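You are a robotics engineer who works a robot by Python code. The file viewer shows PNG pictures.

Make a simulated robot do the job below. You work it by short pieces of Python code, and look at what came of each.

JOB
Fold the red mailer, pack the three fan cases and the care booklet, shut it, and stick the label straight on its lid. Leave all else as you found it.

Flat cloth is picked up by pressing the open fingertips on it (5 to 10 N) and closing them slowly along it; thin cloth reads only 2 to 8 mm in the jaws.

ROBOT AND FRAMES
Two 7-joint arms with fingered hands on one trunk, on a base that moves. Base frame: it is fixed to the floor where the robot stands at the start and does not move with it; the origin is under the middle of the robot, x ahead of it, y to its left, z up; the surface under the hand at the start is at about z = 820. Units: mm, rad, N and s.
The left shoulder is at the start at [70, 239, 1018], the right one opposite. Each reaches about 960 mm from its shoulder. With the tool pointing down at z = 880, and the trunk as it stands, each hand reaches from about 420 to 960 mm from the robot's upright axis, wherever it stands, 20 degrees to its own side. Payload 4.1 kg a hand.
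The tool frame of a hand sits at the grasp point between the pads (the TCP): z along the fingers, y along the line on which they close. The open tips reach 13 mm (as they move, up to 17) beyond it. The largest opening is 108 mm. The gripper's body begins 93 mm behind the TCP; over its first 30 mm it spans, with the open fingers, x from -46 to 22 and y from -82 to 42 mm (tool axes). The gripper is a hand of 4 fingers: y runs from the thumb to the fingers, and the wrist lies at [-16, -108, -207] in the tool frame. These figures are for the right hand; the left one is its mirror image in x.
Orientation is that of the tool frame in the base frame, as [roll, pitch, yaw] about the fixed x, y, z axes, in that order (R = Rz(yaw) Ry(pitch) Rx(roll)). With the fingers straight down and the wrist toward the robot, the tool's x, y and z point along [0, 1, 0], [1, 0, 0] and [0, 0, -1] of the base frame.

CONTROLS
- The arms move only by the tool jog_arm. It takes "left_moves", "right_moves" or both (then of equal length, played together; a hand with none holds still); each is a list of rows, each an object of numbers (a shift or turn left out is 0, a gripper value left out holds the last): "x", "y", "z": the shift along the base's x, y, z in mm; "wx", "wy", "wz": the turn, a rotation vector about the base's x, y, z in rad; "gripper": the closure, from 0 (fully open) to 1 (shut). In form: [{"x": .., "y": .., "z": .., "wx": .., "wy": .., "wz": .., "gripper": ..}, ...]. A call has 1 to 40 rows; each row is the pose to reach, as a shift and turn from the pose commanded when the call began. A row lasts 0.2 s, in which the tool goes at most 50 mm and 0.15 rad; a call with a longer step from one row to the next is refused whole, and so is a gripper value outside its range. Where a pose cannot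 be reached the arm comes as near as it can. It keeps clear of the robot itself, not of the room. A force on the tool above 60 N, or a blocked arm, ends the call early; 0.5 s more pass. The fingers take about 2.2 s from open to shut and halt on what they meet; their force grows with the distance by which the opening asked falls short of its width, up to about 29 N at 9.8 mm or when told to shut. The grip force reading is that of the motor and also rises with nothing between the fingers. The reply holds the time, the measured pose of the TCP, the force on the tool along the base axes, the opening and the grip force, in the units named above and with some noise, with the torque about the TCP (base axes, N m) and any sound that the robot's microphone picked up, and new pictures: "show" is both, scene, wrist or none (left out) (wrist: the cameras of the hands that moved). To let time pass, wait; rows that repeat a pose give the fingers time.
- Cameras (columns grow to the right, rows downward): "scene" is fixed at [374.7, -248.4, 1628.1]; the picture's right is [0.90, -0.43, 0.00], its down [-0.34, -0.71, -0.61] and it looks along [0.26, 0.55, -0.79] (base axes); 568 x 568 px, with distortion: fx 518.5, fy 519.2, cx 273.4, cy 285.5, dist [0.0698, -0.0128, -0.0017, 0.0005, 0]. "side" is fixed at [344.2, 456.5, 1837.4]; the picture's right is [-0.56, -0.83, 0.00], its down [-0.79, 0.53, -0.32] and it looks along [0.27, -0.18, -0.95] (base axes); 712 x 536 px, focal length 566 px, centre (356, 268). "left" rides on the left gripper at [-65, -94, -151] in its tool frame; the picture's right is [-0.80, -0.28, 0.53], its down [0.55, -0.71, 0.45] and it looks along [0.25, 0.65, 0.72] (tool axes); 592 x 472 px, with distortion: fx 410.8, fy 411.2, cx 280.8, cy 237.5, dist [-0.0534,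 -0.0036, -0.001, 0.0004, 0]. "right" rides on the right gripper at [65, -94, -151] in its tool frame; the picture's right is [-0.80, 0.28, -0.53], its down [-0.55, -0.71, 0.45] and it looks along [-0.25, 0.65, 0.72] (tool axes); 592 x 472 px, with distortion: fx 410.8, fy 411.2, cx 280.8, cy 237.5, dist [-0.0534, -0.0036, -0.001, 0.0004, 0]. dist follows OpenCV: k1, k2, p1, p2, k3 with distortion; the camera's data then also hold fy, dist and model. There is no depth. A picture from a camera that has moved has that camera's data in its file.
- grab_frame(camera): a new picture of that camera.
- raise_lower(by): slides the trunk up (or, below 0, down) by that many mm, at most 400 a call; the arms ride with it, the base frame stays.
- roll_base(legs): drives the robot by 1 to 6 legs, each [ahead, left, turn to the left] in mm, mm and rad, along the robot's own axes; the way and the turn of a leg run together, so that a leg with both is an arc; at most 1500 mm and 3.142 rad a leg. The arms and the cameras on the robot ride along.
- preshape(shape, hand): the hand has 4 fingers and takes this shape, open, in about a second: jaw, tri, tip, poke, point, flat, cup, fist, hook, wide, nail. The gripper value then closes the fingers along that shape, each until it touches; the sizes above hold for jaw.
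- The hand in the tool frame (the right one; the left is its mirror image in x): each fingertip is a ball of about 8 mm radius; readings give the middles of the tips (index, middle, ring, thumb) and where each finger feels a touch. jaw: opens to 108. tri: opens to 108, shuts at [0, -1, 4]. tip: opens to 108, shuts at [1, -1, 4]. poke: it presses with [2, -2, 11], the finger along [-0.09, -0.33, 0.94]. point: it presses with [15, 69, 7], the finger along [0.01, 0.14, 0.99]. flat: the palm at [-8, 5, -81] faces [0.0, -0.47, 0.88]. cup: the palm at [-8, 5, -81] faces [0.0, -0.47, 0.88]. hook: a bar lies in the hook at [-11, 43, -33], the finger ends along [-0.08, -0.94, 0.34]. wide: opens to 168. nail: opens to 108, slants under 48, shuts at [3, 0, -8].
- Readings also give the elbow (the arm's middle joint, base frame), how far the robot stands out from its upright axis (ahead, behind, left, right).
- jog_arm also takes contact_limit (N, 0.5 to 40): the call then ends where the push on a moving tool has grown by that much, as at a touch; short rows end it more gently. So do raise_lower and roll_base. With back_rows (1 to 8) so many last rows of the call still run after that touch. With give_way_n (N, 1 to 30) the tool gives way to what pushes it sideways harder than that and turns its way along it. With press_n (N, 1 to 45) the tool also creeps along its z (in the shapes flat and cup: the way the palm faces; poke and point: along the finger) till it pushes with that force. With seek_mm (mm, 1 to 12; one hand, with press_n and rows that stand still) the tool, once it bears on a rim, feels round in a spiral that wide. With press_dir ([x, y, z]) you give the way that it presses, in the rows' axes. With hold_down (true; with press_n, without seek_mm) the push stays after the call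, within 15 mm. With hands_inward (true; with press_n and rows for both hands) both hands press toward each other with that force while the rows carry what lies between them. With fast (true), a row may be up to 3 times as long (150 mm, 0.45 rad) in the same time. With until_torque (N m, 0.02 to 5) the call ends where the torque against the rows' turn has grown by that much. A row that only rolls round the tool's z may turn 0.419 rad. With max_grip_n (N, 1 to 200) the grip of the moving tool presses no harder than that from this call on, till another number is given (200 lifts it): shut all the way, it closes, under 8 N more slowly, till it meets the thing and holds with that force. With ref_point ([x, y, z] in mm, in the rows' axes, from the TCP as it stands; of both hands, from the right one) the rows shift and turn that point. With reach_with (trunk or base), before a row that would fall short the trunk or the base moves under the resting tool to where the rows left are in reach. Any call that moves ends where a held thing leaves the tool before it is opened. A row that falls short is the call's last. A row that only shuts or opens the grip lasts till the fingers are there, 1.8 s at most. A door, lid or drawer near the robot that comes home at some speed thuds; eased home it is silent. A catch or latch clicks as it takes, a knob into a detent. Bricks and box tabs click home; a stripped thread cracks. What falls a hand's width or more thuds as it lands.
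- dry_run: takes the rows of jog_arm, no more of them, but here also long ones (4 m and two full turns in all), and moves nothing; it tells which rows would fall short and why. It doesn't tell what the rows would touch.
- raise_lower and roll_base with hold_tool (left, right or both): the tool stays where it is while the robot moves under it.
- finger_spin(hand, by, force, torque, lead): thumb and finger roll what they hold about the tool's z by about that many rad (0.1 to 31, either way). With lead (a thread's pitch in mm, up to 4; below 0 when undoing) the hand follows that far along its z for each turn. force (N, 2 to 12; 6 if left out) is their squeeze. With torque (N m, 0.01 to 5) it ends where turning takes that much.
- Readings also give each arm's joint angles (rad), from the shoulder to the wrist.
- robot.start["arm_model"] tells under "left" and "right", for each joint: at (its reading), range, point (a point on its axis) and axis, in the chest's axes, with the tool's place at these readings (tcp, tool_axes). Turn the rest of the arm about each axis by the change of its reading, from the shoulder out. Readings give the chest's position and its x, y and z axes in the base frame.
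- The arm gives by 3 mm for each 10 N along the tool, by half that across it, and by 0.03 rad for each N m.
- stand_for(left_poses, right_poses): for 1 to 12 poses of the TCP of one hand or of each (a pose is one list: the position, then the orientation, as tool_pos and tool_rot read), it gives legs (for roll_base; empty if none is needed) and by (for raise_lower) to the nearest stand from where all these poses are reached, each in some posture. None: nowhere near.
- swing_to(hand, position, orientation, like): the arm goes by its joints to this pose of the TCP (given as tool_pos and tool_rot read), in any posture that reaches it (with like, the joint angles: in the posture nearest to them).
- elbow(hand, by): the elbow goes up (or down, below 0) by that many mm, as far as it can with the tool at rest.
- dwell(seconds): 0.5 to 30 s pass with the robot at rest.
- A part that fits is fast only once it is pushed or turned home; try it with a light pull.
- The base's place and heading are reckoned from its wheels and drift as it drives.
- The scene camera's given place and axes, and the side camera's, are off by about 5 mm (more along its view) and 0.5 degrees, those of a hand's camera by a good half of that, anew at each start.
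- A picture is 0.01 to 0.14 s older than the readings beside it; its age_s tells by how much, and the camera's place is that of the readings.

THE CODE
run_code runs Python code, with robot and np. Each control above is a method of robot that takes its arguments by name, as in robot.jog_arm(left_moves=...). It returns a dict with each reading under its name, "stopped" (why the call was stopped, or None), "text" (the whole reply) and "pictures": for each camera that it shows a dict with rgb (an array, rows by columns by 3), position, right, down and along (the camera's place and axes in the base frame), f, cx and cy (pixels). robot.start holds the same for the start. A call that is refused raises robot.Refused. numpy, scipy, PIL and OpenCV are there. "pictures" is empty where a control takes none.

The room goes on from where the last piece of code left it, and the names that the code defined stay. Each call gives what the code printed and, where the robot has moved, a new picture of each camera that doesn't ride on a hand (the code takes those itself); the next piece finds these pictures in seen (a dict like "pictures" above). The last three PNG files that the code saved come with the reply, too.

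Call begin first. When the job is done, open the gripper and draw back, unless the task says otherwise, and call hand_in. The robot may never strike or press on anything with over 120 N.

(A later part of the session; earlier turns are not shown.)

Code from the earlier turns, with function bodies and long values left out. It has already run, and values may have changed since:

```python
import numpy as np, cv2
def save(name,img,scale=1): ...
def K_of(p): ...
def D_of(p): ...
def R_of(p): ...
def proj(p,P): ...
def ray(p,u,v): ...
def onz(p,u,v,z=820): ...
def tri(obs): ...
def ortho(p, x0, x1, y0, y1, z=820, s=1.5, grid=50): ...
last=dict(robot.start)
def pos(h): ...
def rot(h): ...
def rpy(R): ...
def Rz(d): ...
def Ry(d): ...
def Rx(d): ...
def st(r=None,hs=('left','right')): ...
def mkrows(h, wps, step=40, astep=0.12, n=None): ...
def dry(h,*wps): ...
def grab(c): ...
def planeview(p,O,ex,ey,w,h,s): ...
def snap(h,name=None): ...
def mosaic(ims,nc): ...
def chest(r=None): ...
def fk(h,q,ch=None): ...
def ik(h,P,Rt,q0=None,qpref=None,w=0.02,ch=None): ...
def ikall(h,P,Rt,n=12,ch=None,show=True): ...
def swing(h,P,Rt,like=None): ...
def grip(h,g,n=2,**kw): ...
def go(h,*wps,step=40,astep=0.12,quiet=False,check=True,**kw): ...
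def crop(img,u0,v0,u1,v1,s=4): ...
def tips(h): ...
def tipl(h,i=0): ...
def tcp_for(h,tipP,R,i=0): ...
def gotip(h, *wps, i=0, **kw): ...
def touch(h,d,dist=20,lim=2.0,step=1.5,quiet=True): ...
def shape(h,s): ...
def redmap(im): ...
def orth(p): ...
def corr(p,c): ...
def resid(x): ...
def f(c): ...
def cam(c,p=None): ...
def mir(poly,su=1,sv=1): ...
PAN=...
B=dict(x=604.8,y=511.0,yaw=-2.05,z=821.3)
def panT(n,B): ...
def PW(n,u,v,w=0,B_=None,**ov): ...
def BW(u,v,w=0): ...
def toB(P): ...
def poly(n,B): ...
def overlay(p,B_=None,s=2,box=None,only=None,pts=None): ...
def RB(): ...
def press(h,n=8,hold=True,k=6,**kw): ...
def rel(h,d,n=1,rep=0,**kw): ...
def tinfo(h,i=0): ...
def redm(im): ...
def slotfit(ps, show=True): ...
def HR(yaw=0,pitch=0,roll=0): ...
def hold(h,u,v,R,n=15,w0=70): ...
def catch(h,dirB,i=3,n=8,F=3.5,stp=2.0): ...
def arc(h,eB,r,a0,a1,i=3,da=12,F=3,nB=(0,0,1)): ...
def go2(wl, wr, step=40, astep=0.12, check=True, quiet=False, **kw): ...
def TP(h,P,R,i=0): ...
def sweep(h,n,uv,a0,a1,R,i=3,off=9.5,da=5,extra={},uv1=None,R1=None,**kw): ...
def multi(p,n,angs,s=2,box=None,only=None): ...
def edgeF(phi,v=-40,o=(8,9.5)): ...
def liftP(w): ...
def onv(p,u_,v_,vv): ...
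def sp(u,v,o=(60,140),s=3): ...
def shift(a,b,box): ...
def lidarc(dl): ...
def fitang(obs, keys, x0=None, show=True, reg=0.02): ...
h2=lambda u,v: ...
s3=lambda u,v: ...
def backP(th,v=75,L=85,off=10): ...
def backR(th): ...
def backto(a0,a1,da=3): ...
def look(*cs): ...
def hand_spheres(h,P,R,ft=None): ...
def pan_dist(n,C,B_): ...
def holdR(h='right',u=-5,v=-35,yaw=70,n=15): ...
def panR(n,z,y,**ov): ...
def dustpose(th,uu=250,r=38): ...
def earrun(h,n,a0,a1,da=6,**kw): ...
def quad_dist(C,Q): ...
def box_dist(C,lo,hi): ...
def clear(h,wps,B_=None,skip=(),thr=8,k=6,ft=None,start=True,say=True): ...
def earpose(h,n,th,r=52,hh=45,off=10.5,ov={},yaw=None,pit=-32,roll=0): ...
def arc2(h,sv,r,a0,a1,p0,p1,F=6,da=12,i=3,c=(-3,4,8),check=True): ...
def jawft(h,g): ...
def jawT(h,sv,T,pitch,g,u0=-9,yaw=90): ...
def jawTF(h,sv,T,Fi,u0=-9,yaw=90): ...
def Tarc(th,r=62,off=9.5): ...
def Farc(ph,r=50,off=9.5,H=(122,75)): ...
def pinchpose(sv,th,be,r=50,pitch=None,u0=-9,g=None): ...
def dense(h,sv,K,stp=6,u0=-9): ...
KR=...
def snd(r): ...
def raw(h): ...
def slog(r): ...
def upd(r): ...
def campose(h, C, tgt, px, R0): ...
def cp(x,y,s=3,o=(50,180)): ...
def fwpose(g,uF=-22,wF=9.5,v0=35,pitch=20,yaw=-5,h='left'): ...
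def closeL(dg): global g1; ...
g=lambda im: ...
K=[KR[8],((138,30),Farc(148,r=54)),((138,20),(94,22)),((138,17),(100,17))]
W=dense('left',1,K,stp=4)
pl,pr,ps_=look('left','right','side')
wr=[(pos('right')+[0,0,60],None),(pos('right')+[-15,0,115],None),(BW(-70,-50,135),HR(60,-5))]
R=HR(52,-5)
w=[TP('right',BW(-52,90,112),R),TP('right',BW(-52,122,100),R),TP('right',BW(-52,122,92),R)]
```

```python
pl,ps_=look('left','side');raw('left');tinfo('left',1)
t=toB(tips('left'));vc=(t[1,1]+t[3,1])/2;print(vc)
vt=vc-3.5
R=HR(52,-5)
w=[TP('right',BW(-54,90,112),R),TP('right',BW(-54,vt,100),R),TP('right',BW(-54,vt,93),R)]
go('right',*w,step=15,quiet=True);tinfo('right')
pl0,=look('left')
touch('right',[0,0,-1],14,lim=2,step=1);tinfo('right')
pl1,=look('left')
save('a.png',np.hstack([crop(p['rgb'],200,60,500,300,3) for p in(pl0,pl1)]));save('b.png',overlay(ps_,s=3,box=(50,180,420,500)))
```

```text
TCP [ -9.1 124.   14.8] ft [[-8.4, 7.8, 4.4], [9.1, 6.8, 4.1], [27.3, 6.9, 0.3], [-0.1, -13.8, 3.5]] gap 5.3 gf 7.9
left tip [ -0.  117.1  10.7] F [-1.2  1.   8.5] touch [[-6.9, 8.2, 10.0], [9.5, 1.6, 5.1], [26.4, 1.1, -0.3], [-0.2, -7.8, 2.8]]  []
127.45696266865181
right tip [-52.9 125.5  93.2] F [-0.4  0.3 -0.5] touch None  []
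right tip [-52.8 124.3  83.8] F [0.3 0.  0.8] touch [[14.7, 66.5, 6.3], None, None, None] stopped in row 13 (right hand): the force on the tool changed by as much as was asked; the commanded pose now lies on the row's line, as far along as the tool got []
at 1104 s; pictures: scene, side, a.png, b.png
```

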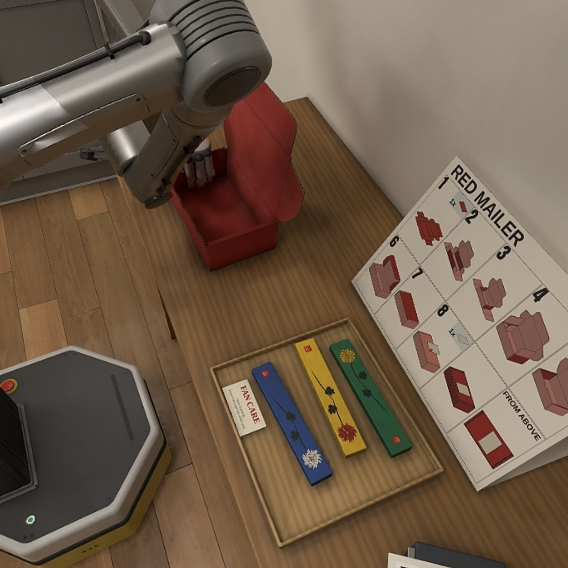

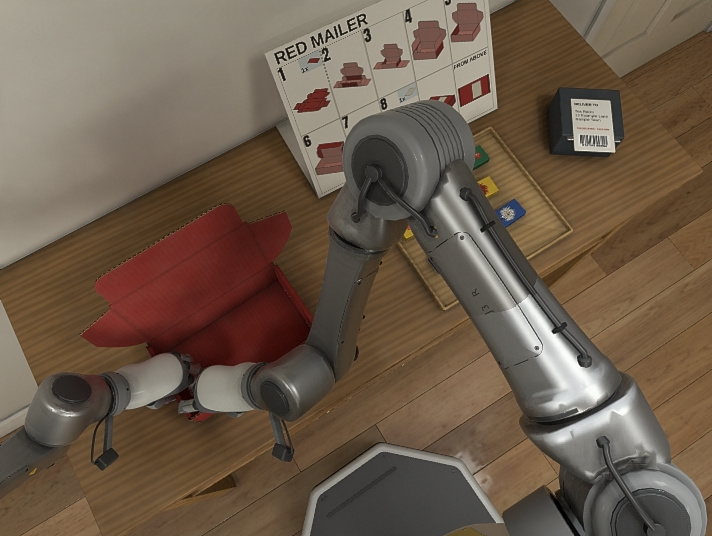

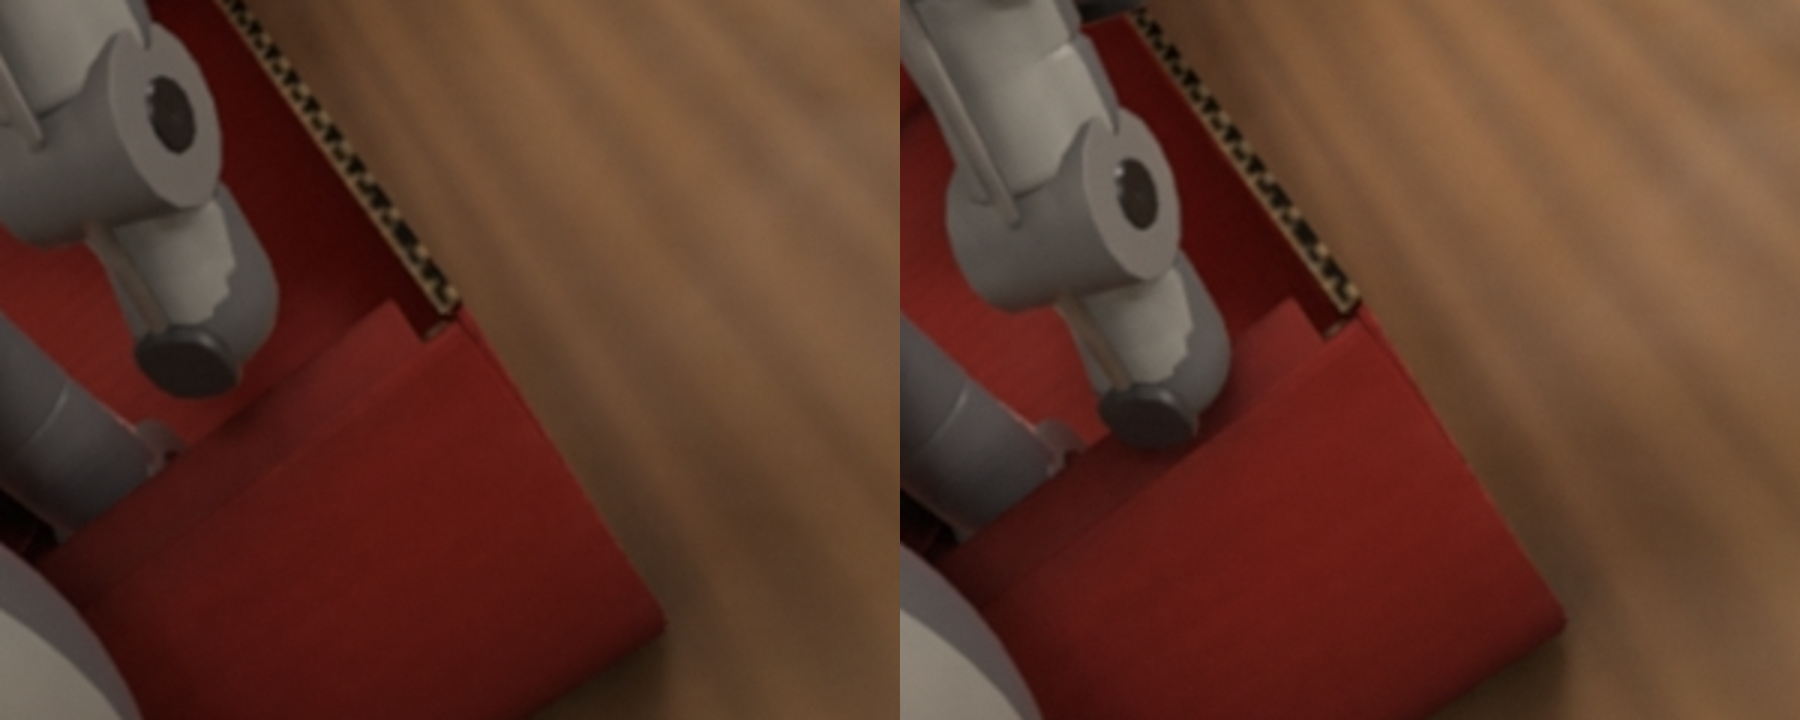

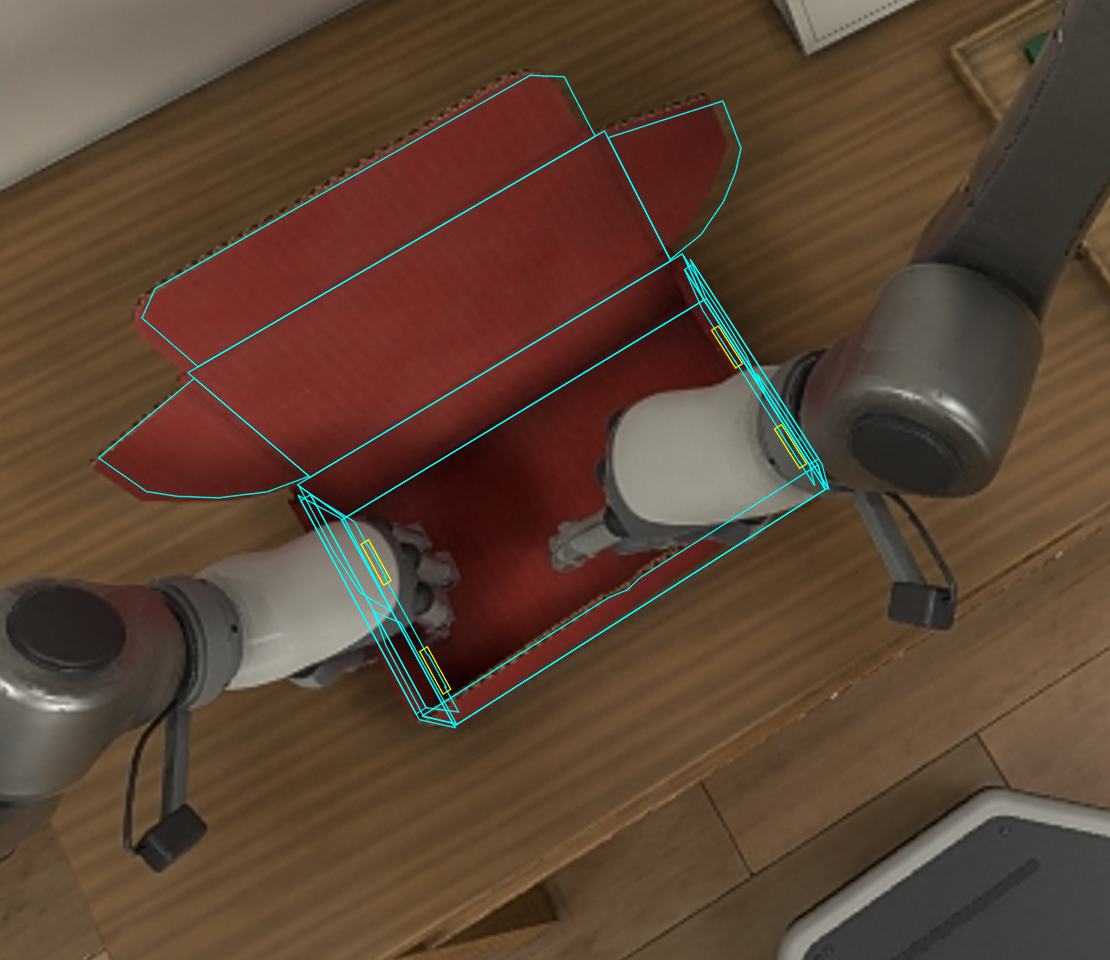

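```python
for n in(8,16,24,30):
    r=upd(robot.jog_arm(right_moves=[dict(z=0.)]*8,press_n=n,press_dir=[0,0,-1]));tinfo('right');print('   left',last['left_wrist_force'],last['left_finger_gap'])
    if 'click' in r['text']: break
pl,=look('left')
save('a.png',np.hstack([crop(p['rgb'],200,60,500,300,3) for p in(pl1,pl)]))
```

```text
right tip [-52.5 123.7  81.1] F [-0.2 -0.3  7.3] touch [[14.1, 67.4, 5.0], None, None, None]  []
   left [-1.0, -0.1, 0.2] 5.8
right tip [-52.  127.   80.1] F [-0.4 -1.1 17.3] touch [[13.8, 67.5, 3.5], None, None, None]  []
   left [1.0, 0.2, -1.0] 5.8
  SOUND ['heard: click, click']
right tip [-52.1 126.9  80.4] F [-0.4 -2.2 24.7] touch [[15.4, 66.8, 3.7], None, None, None]  ['heard: click, click']
   left [1.2, 1.8, -1.1] 5.6
at 1111 s; pictures: scene, side, a.png
```

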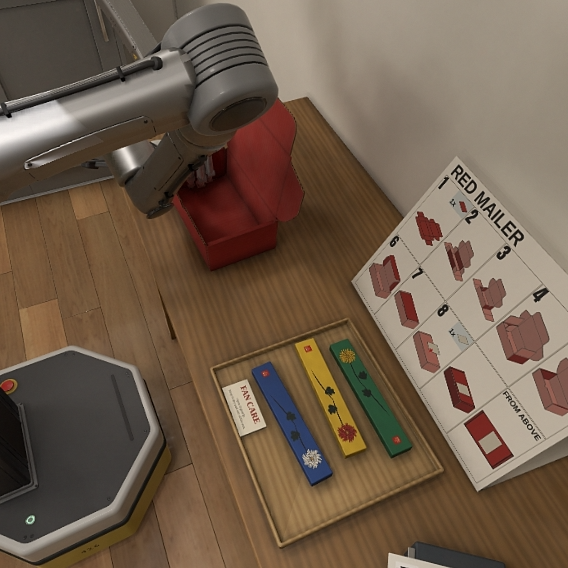

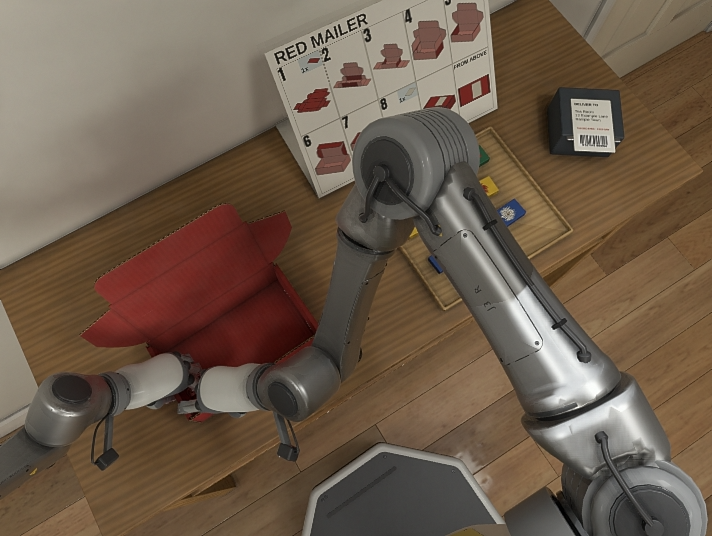

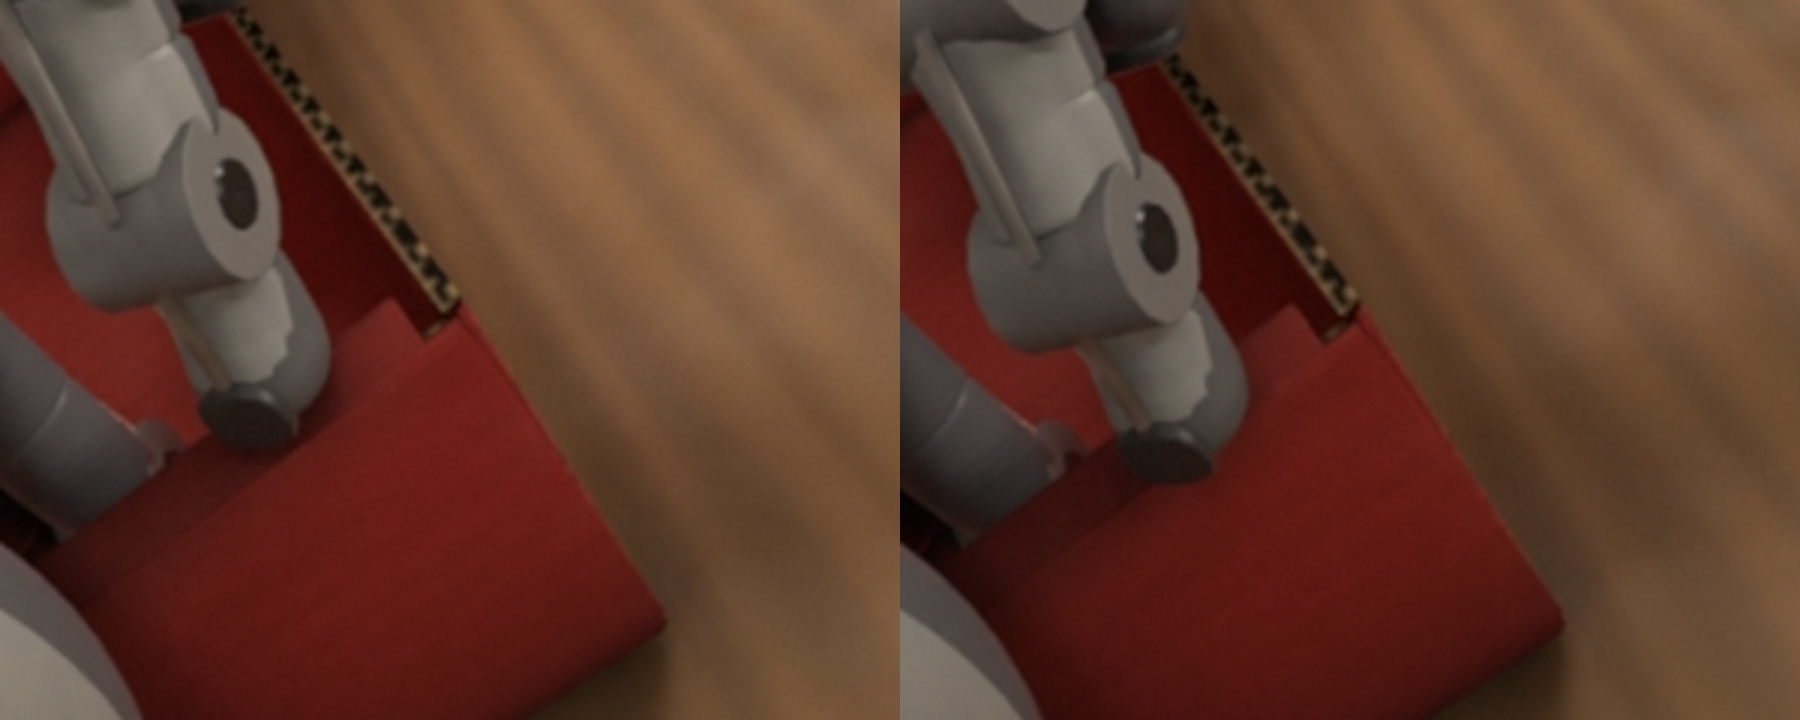

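```python
rel('right',[0,0,18],n=4)
go('right',TP('right',BW(-60,70,125),HR(52,-5)),TP('right',BW(-90,-60,160),HR(60,-5)),(BW(-90,-260,170),HR(60,-5)),step=25,quiet=True)
grip('left',0.6,n=3,max_grip_n=200);tinfo('left',1)
go('left',(pos('left')+[0,0,88],None),(BW(-30,215,135),HR(-80,-8)),step=18,quiet=True)
pl,pr,ps_,pc=look('left','right','side','scene')
B['y']+=4.5
save('a.png',np.hstack([overlay(pl,s=1.5,only=[]),overlay(pr,s=1.5,only=[])]));save('b.png',np.hstack([overlay(ps_,s=3,box=(60,170,380,470)),overlay(pc,s=4,box=(120,50,340,275))]))
```

```text
left tip [-0.4 95.1  9.5] F [-0.2 -1.2 -0.4] touch [[-12.7, 30.1, 12.8], [13.6, 27.9, 13.5], None, None]  []
at 1122 s; pictures: scene, side, a.png, b.png
```

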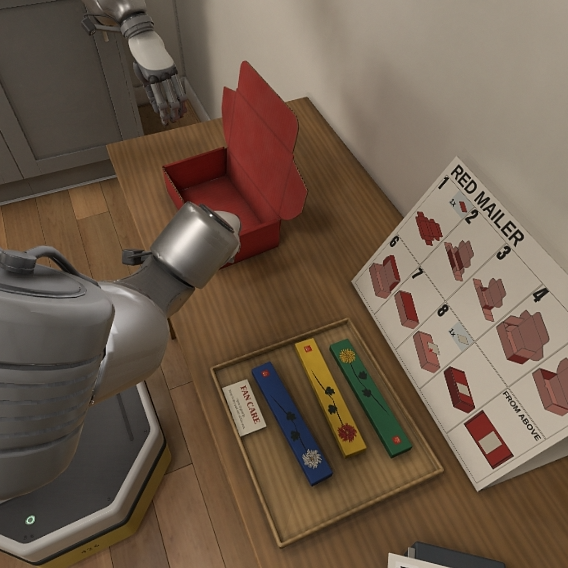

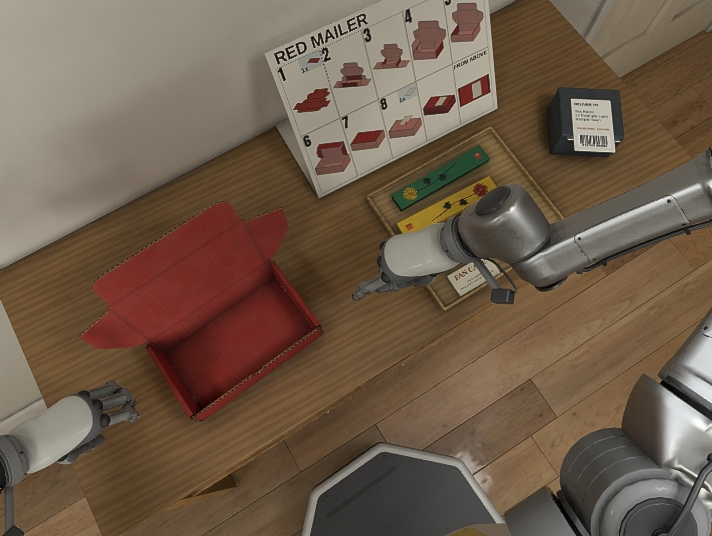

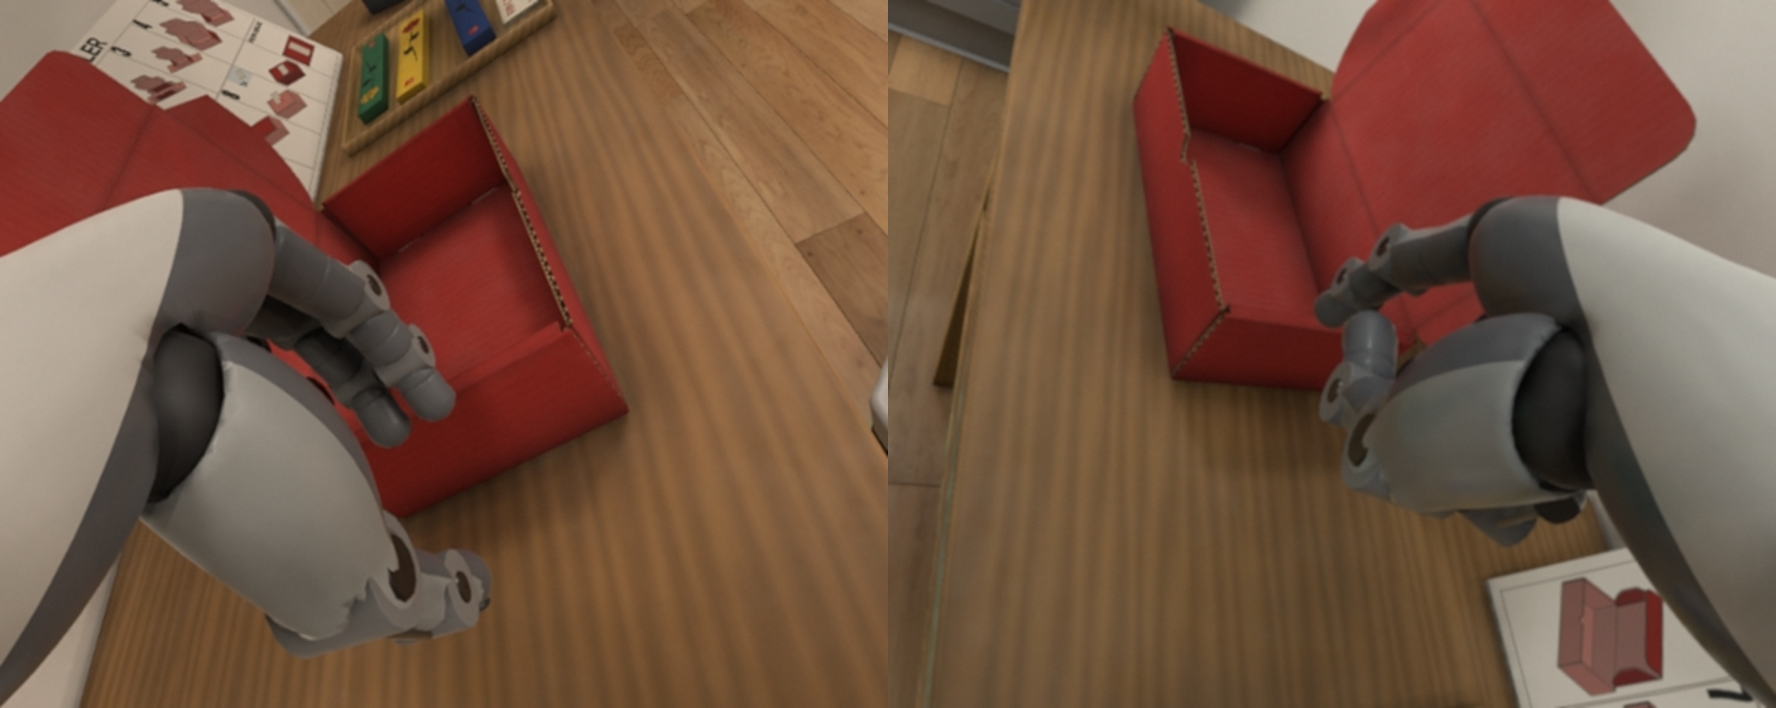

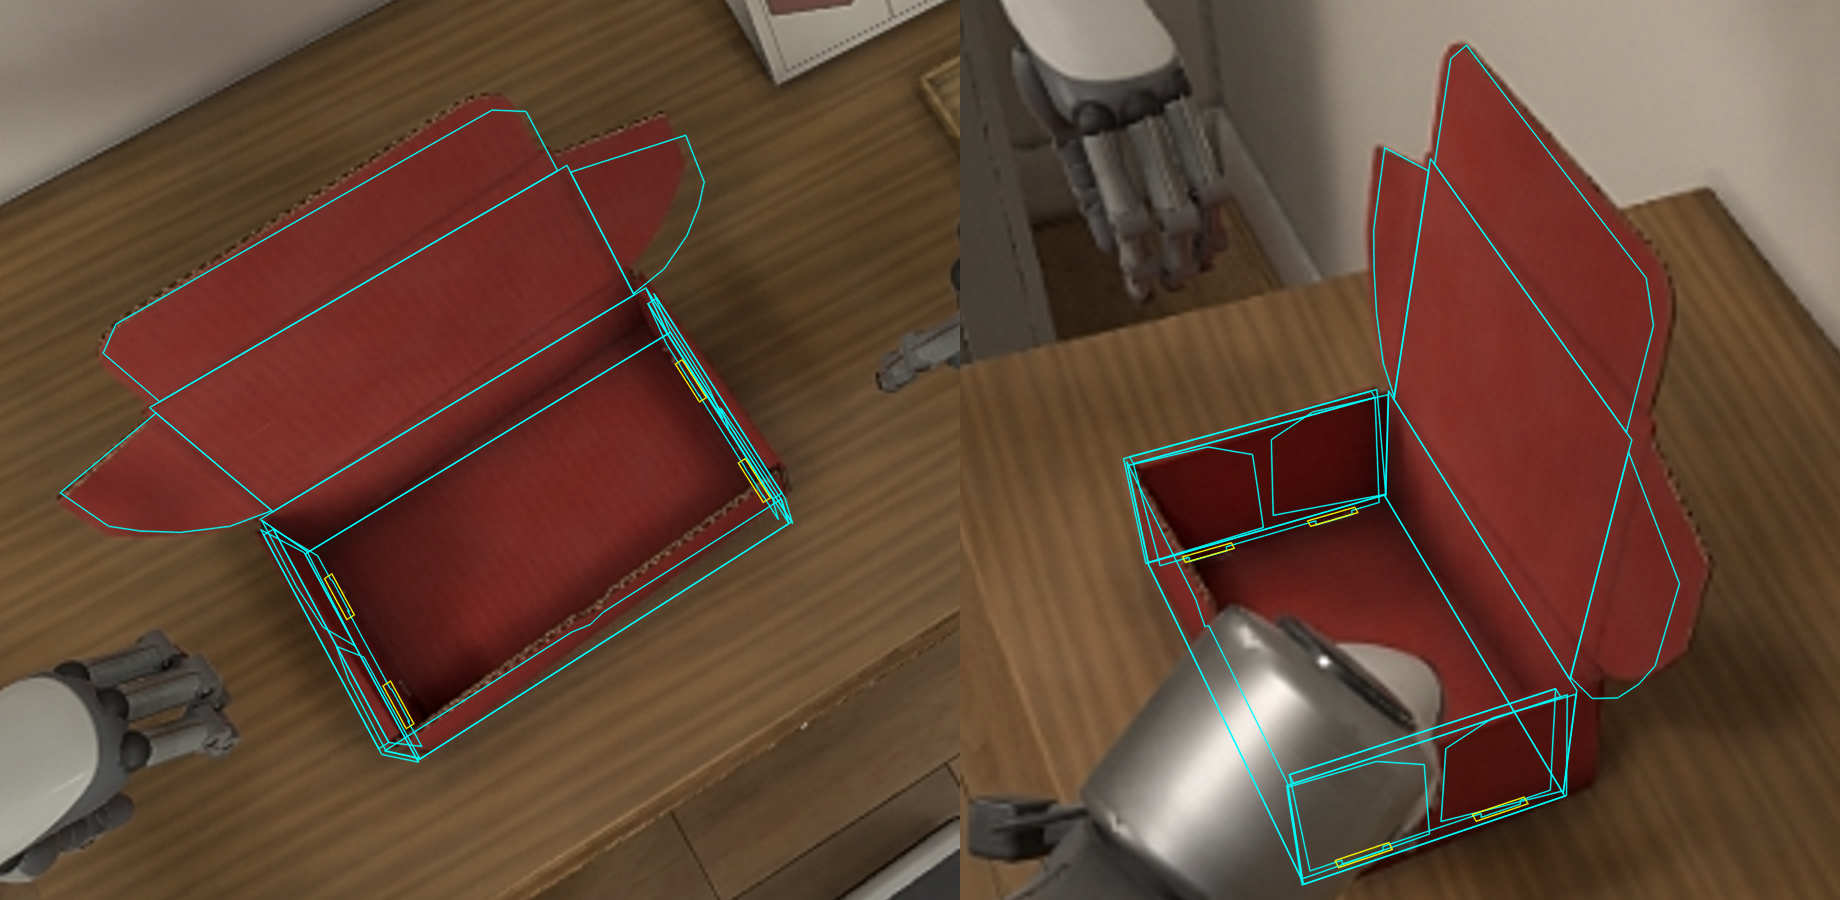

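```python
print(PAN)
sd,sc=look('side','scene')
save('a.png',overlay(sd,s=2));save('b.png',overlay(sc,s=2))
```

```text
{'floor': (None, None, None, [(-71.5, -127.5), (71.5, -127.5), (71.5, 127.5), (-71.5, 127.5)]), 'front': ('floor', (-71.5, 0), (0, 1), [(-71.5, -125.5), (-71.5, 125.5), (-144.5, 125.5), (-144.5, 10), (-135, 0), (-144.5, -10), (-144.5, -125.5)]), 'back': ('floor', (71.5, 0), (0, -1), [(71.5, -125.5), (71.5, 125.5), (144.5, 125.5), (144.5, -125.5)]), 'lid': ('back', (144.5, 0), (0, -1), [(144.5, -117.5), (144.5, 117.5), (284.5, 117.5), (284.5, -117.5)]), 'tuck': ('lid', (284.5, 0), (0, -1), [(284.5, -112), (284.5, 112), (338, 112), (351.5, 98), (351.5, -98), (338, -112)]), 'efL': ('front', (0, 125.5), (1, 0), [(-73.5, 125.5), (-142, 125.5), (-140, 170), (-127, 194), (-75, 194)]), 'ebL': ('back', (0, 125.5), (1, 0), [(73.5, 125.5), (142, 125.5), (140, 170), (127, 194), (75, 194)]), 'dL': ('lid', (0, 117.5), (1, 0), [(146, 117.5), (152, 140), (170, 160), (190, 173), (208, 181), (255, 181), (278, 117.5)]), 'sL': ('floor', (0, 127.5), (1, 0), [(-72.5, 127.5), (72.5, 127.5), (72.5, 201.5), (-72.5, 201.5)]), 'rL': ('sL', (0, 201.5), (1, 0), [(-69, 201.5), (69, 201.5), (69, 207.5), (-69, 207.5)]), 'iL': ('rL', (0, 207.5), (1, 0), [(-69, 207.5), (69, 207.5), (66, 280.5), (49, 280.5), (49, 283.5), (27, 283.5), (27, 280.5), (-27, 280.5), (-27, 283.5), (-49, 283.5), (-49, 280.5), (-66, 280.5)]), 'efR': ('front', (0, -125.5), (-1, 0), [(-73.5, -125.5), (-142, -125.5), (-140, -170), (-127, -194), (-75, -194)]), 'ebR': ('back', (0, -125.5), (-1, 0), [(73.5, -125.5), (142, -125.5), (140, -170), (127, -194), (75, -194)]), 'dR': ('lid', (0, -117.5), (-1, 0), [(146, -117.5), (152, -140), (170, -160), (190, -173), (208, -181), (255, -181), (278, -117.5)]), 'sR': ('floor',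 (0, -127.5), (-1, 0), [(-72.5, -127.5), (72.5, -127.5), (72.5, -201.5), (-72.5, -201.5)]), 'rR': ('sR', (0, -201.5), (-1, 0), [(-69, -201.5), (69, -201.5), (69, -207.5), (-69, -207.5)]), 'iR': ('rR', (0, -207.5), (-1, 0), [(-69, -207.5), (69, -207.5), (66, -280.5), (49, -280.5), (49, -283.5), (27, -283.5), (27, -280.5), (-27, -280.5), (-27, -283.5), (-49, -283.5), (-49, -280.5), (-66, -280.5)])}
at 1122 s; pictures: scene, side, a.png, b.png
```

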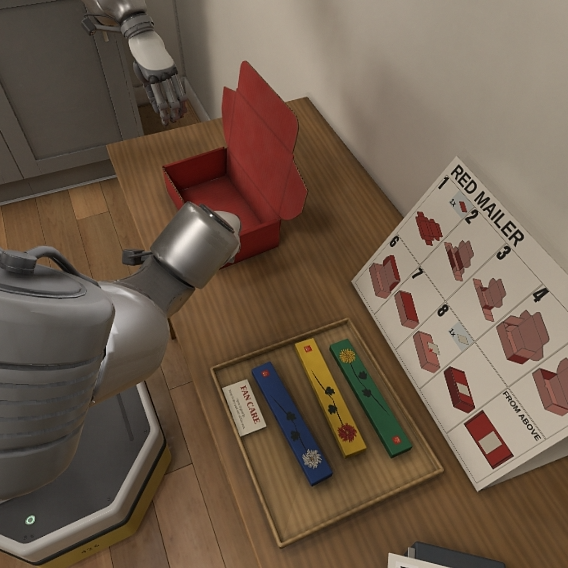

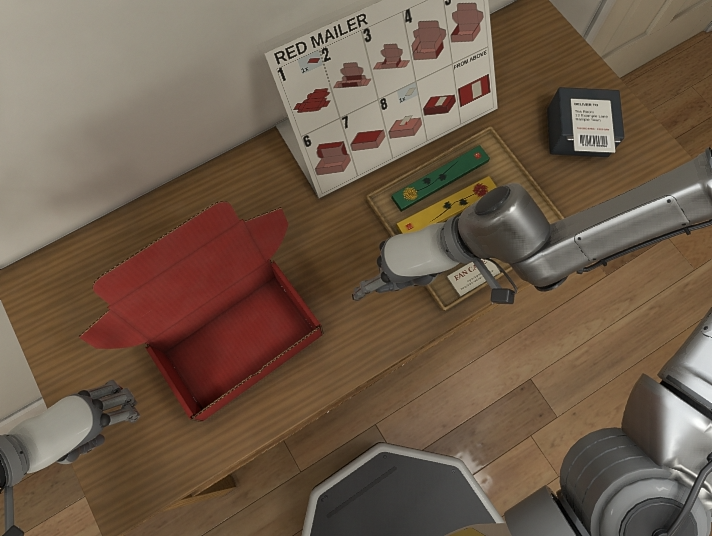

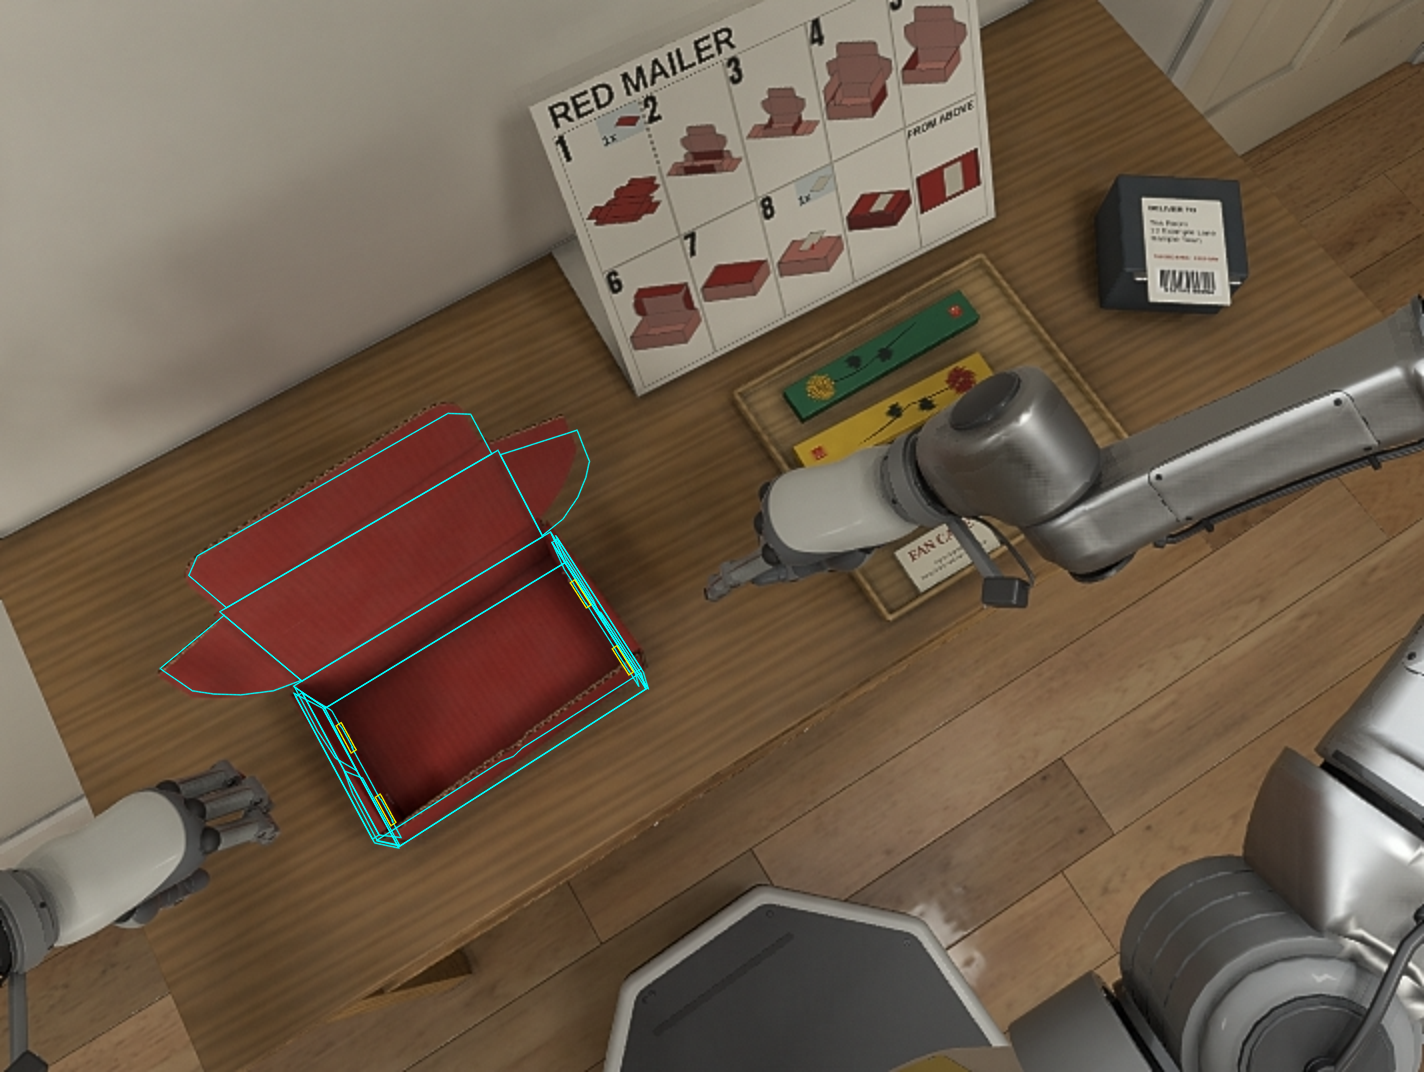

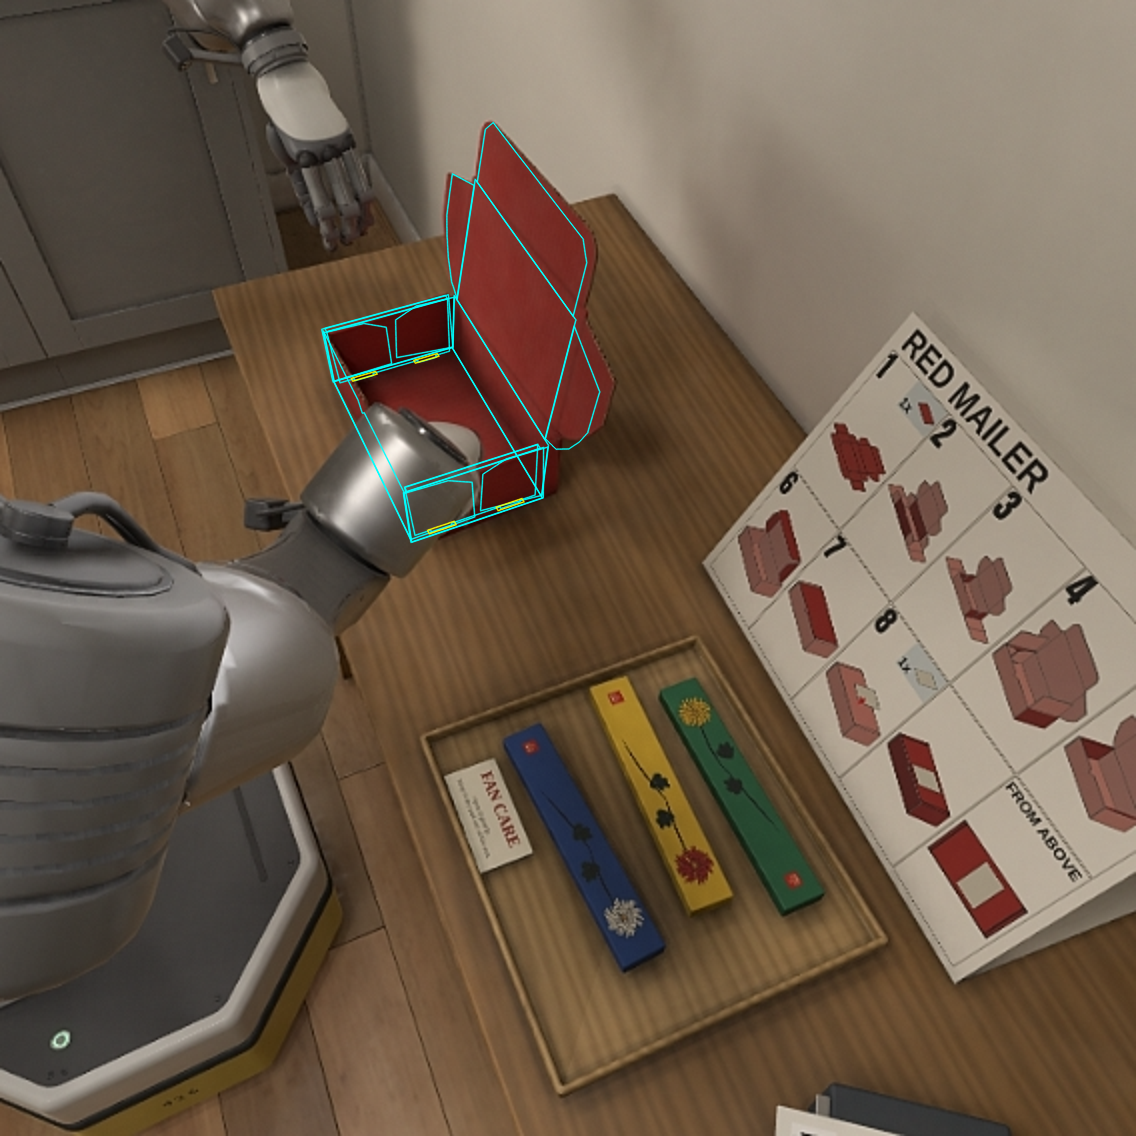

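```python
B.update(x=620,y=529,yaw=3.0)
save('a.png',g(overlay(sd,s=6,box=(70,185,340,435))));save('b.png',g(overlay(sc,s=6,box=(150,50,320,280))))
save('c.png',g(crop(sd['rgb'],70,185,340,435,6)))
```

```text
at 1122 s; pictures: a.png, b.png, c.png
```

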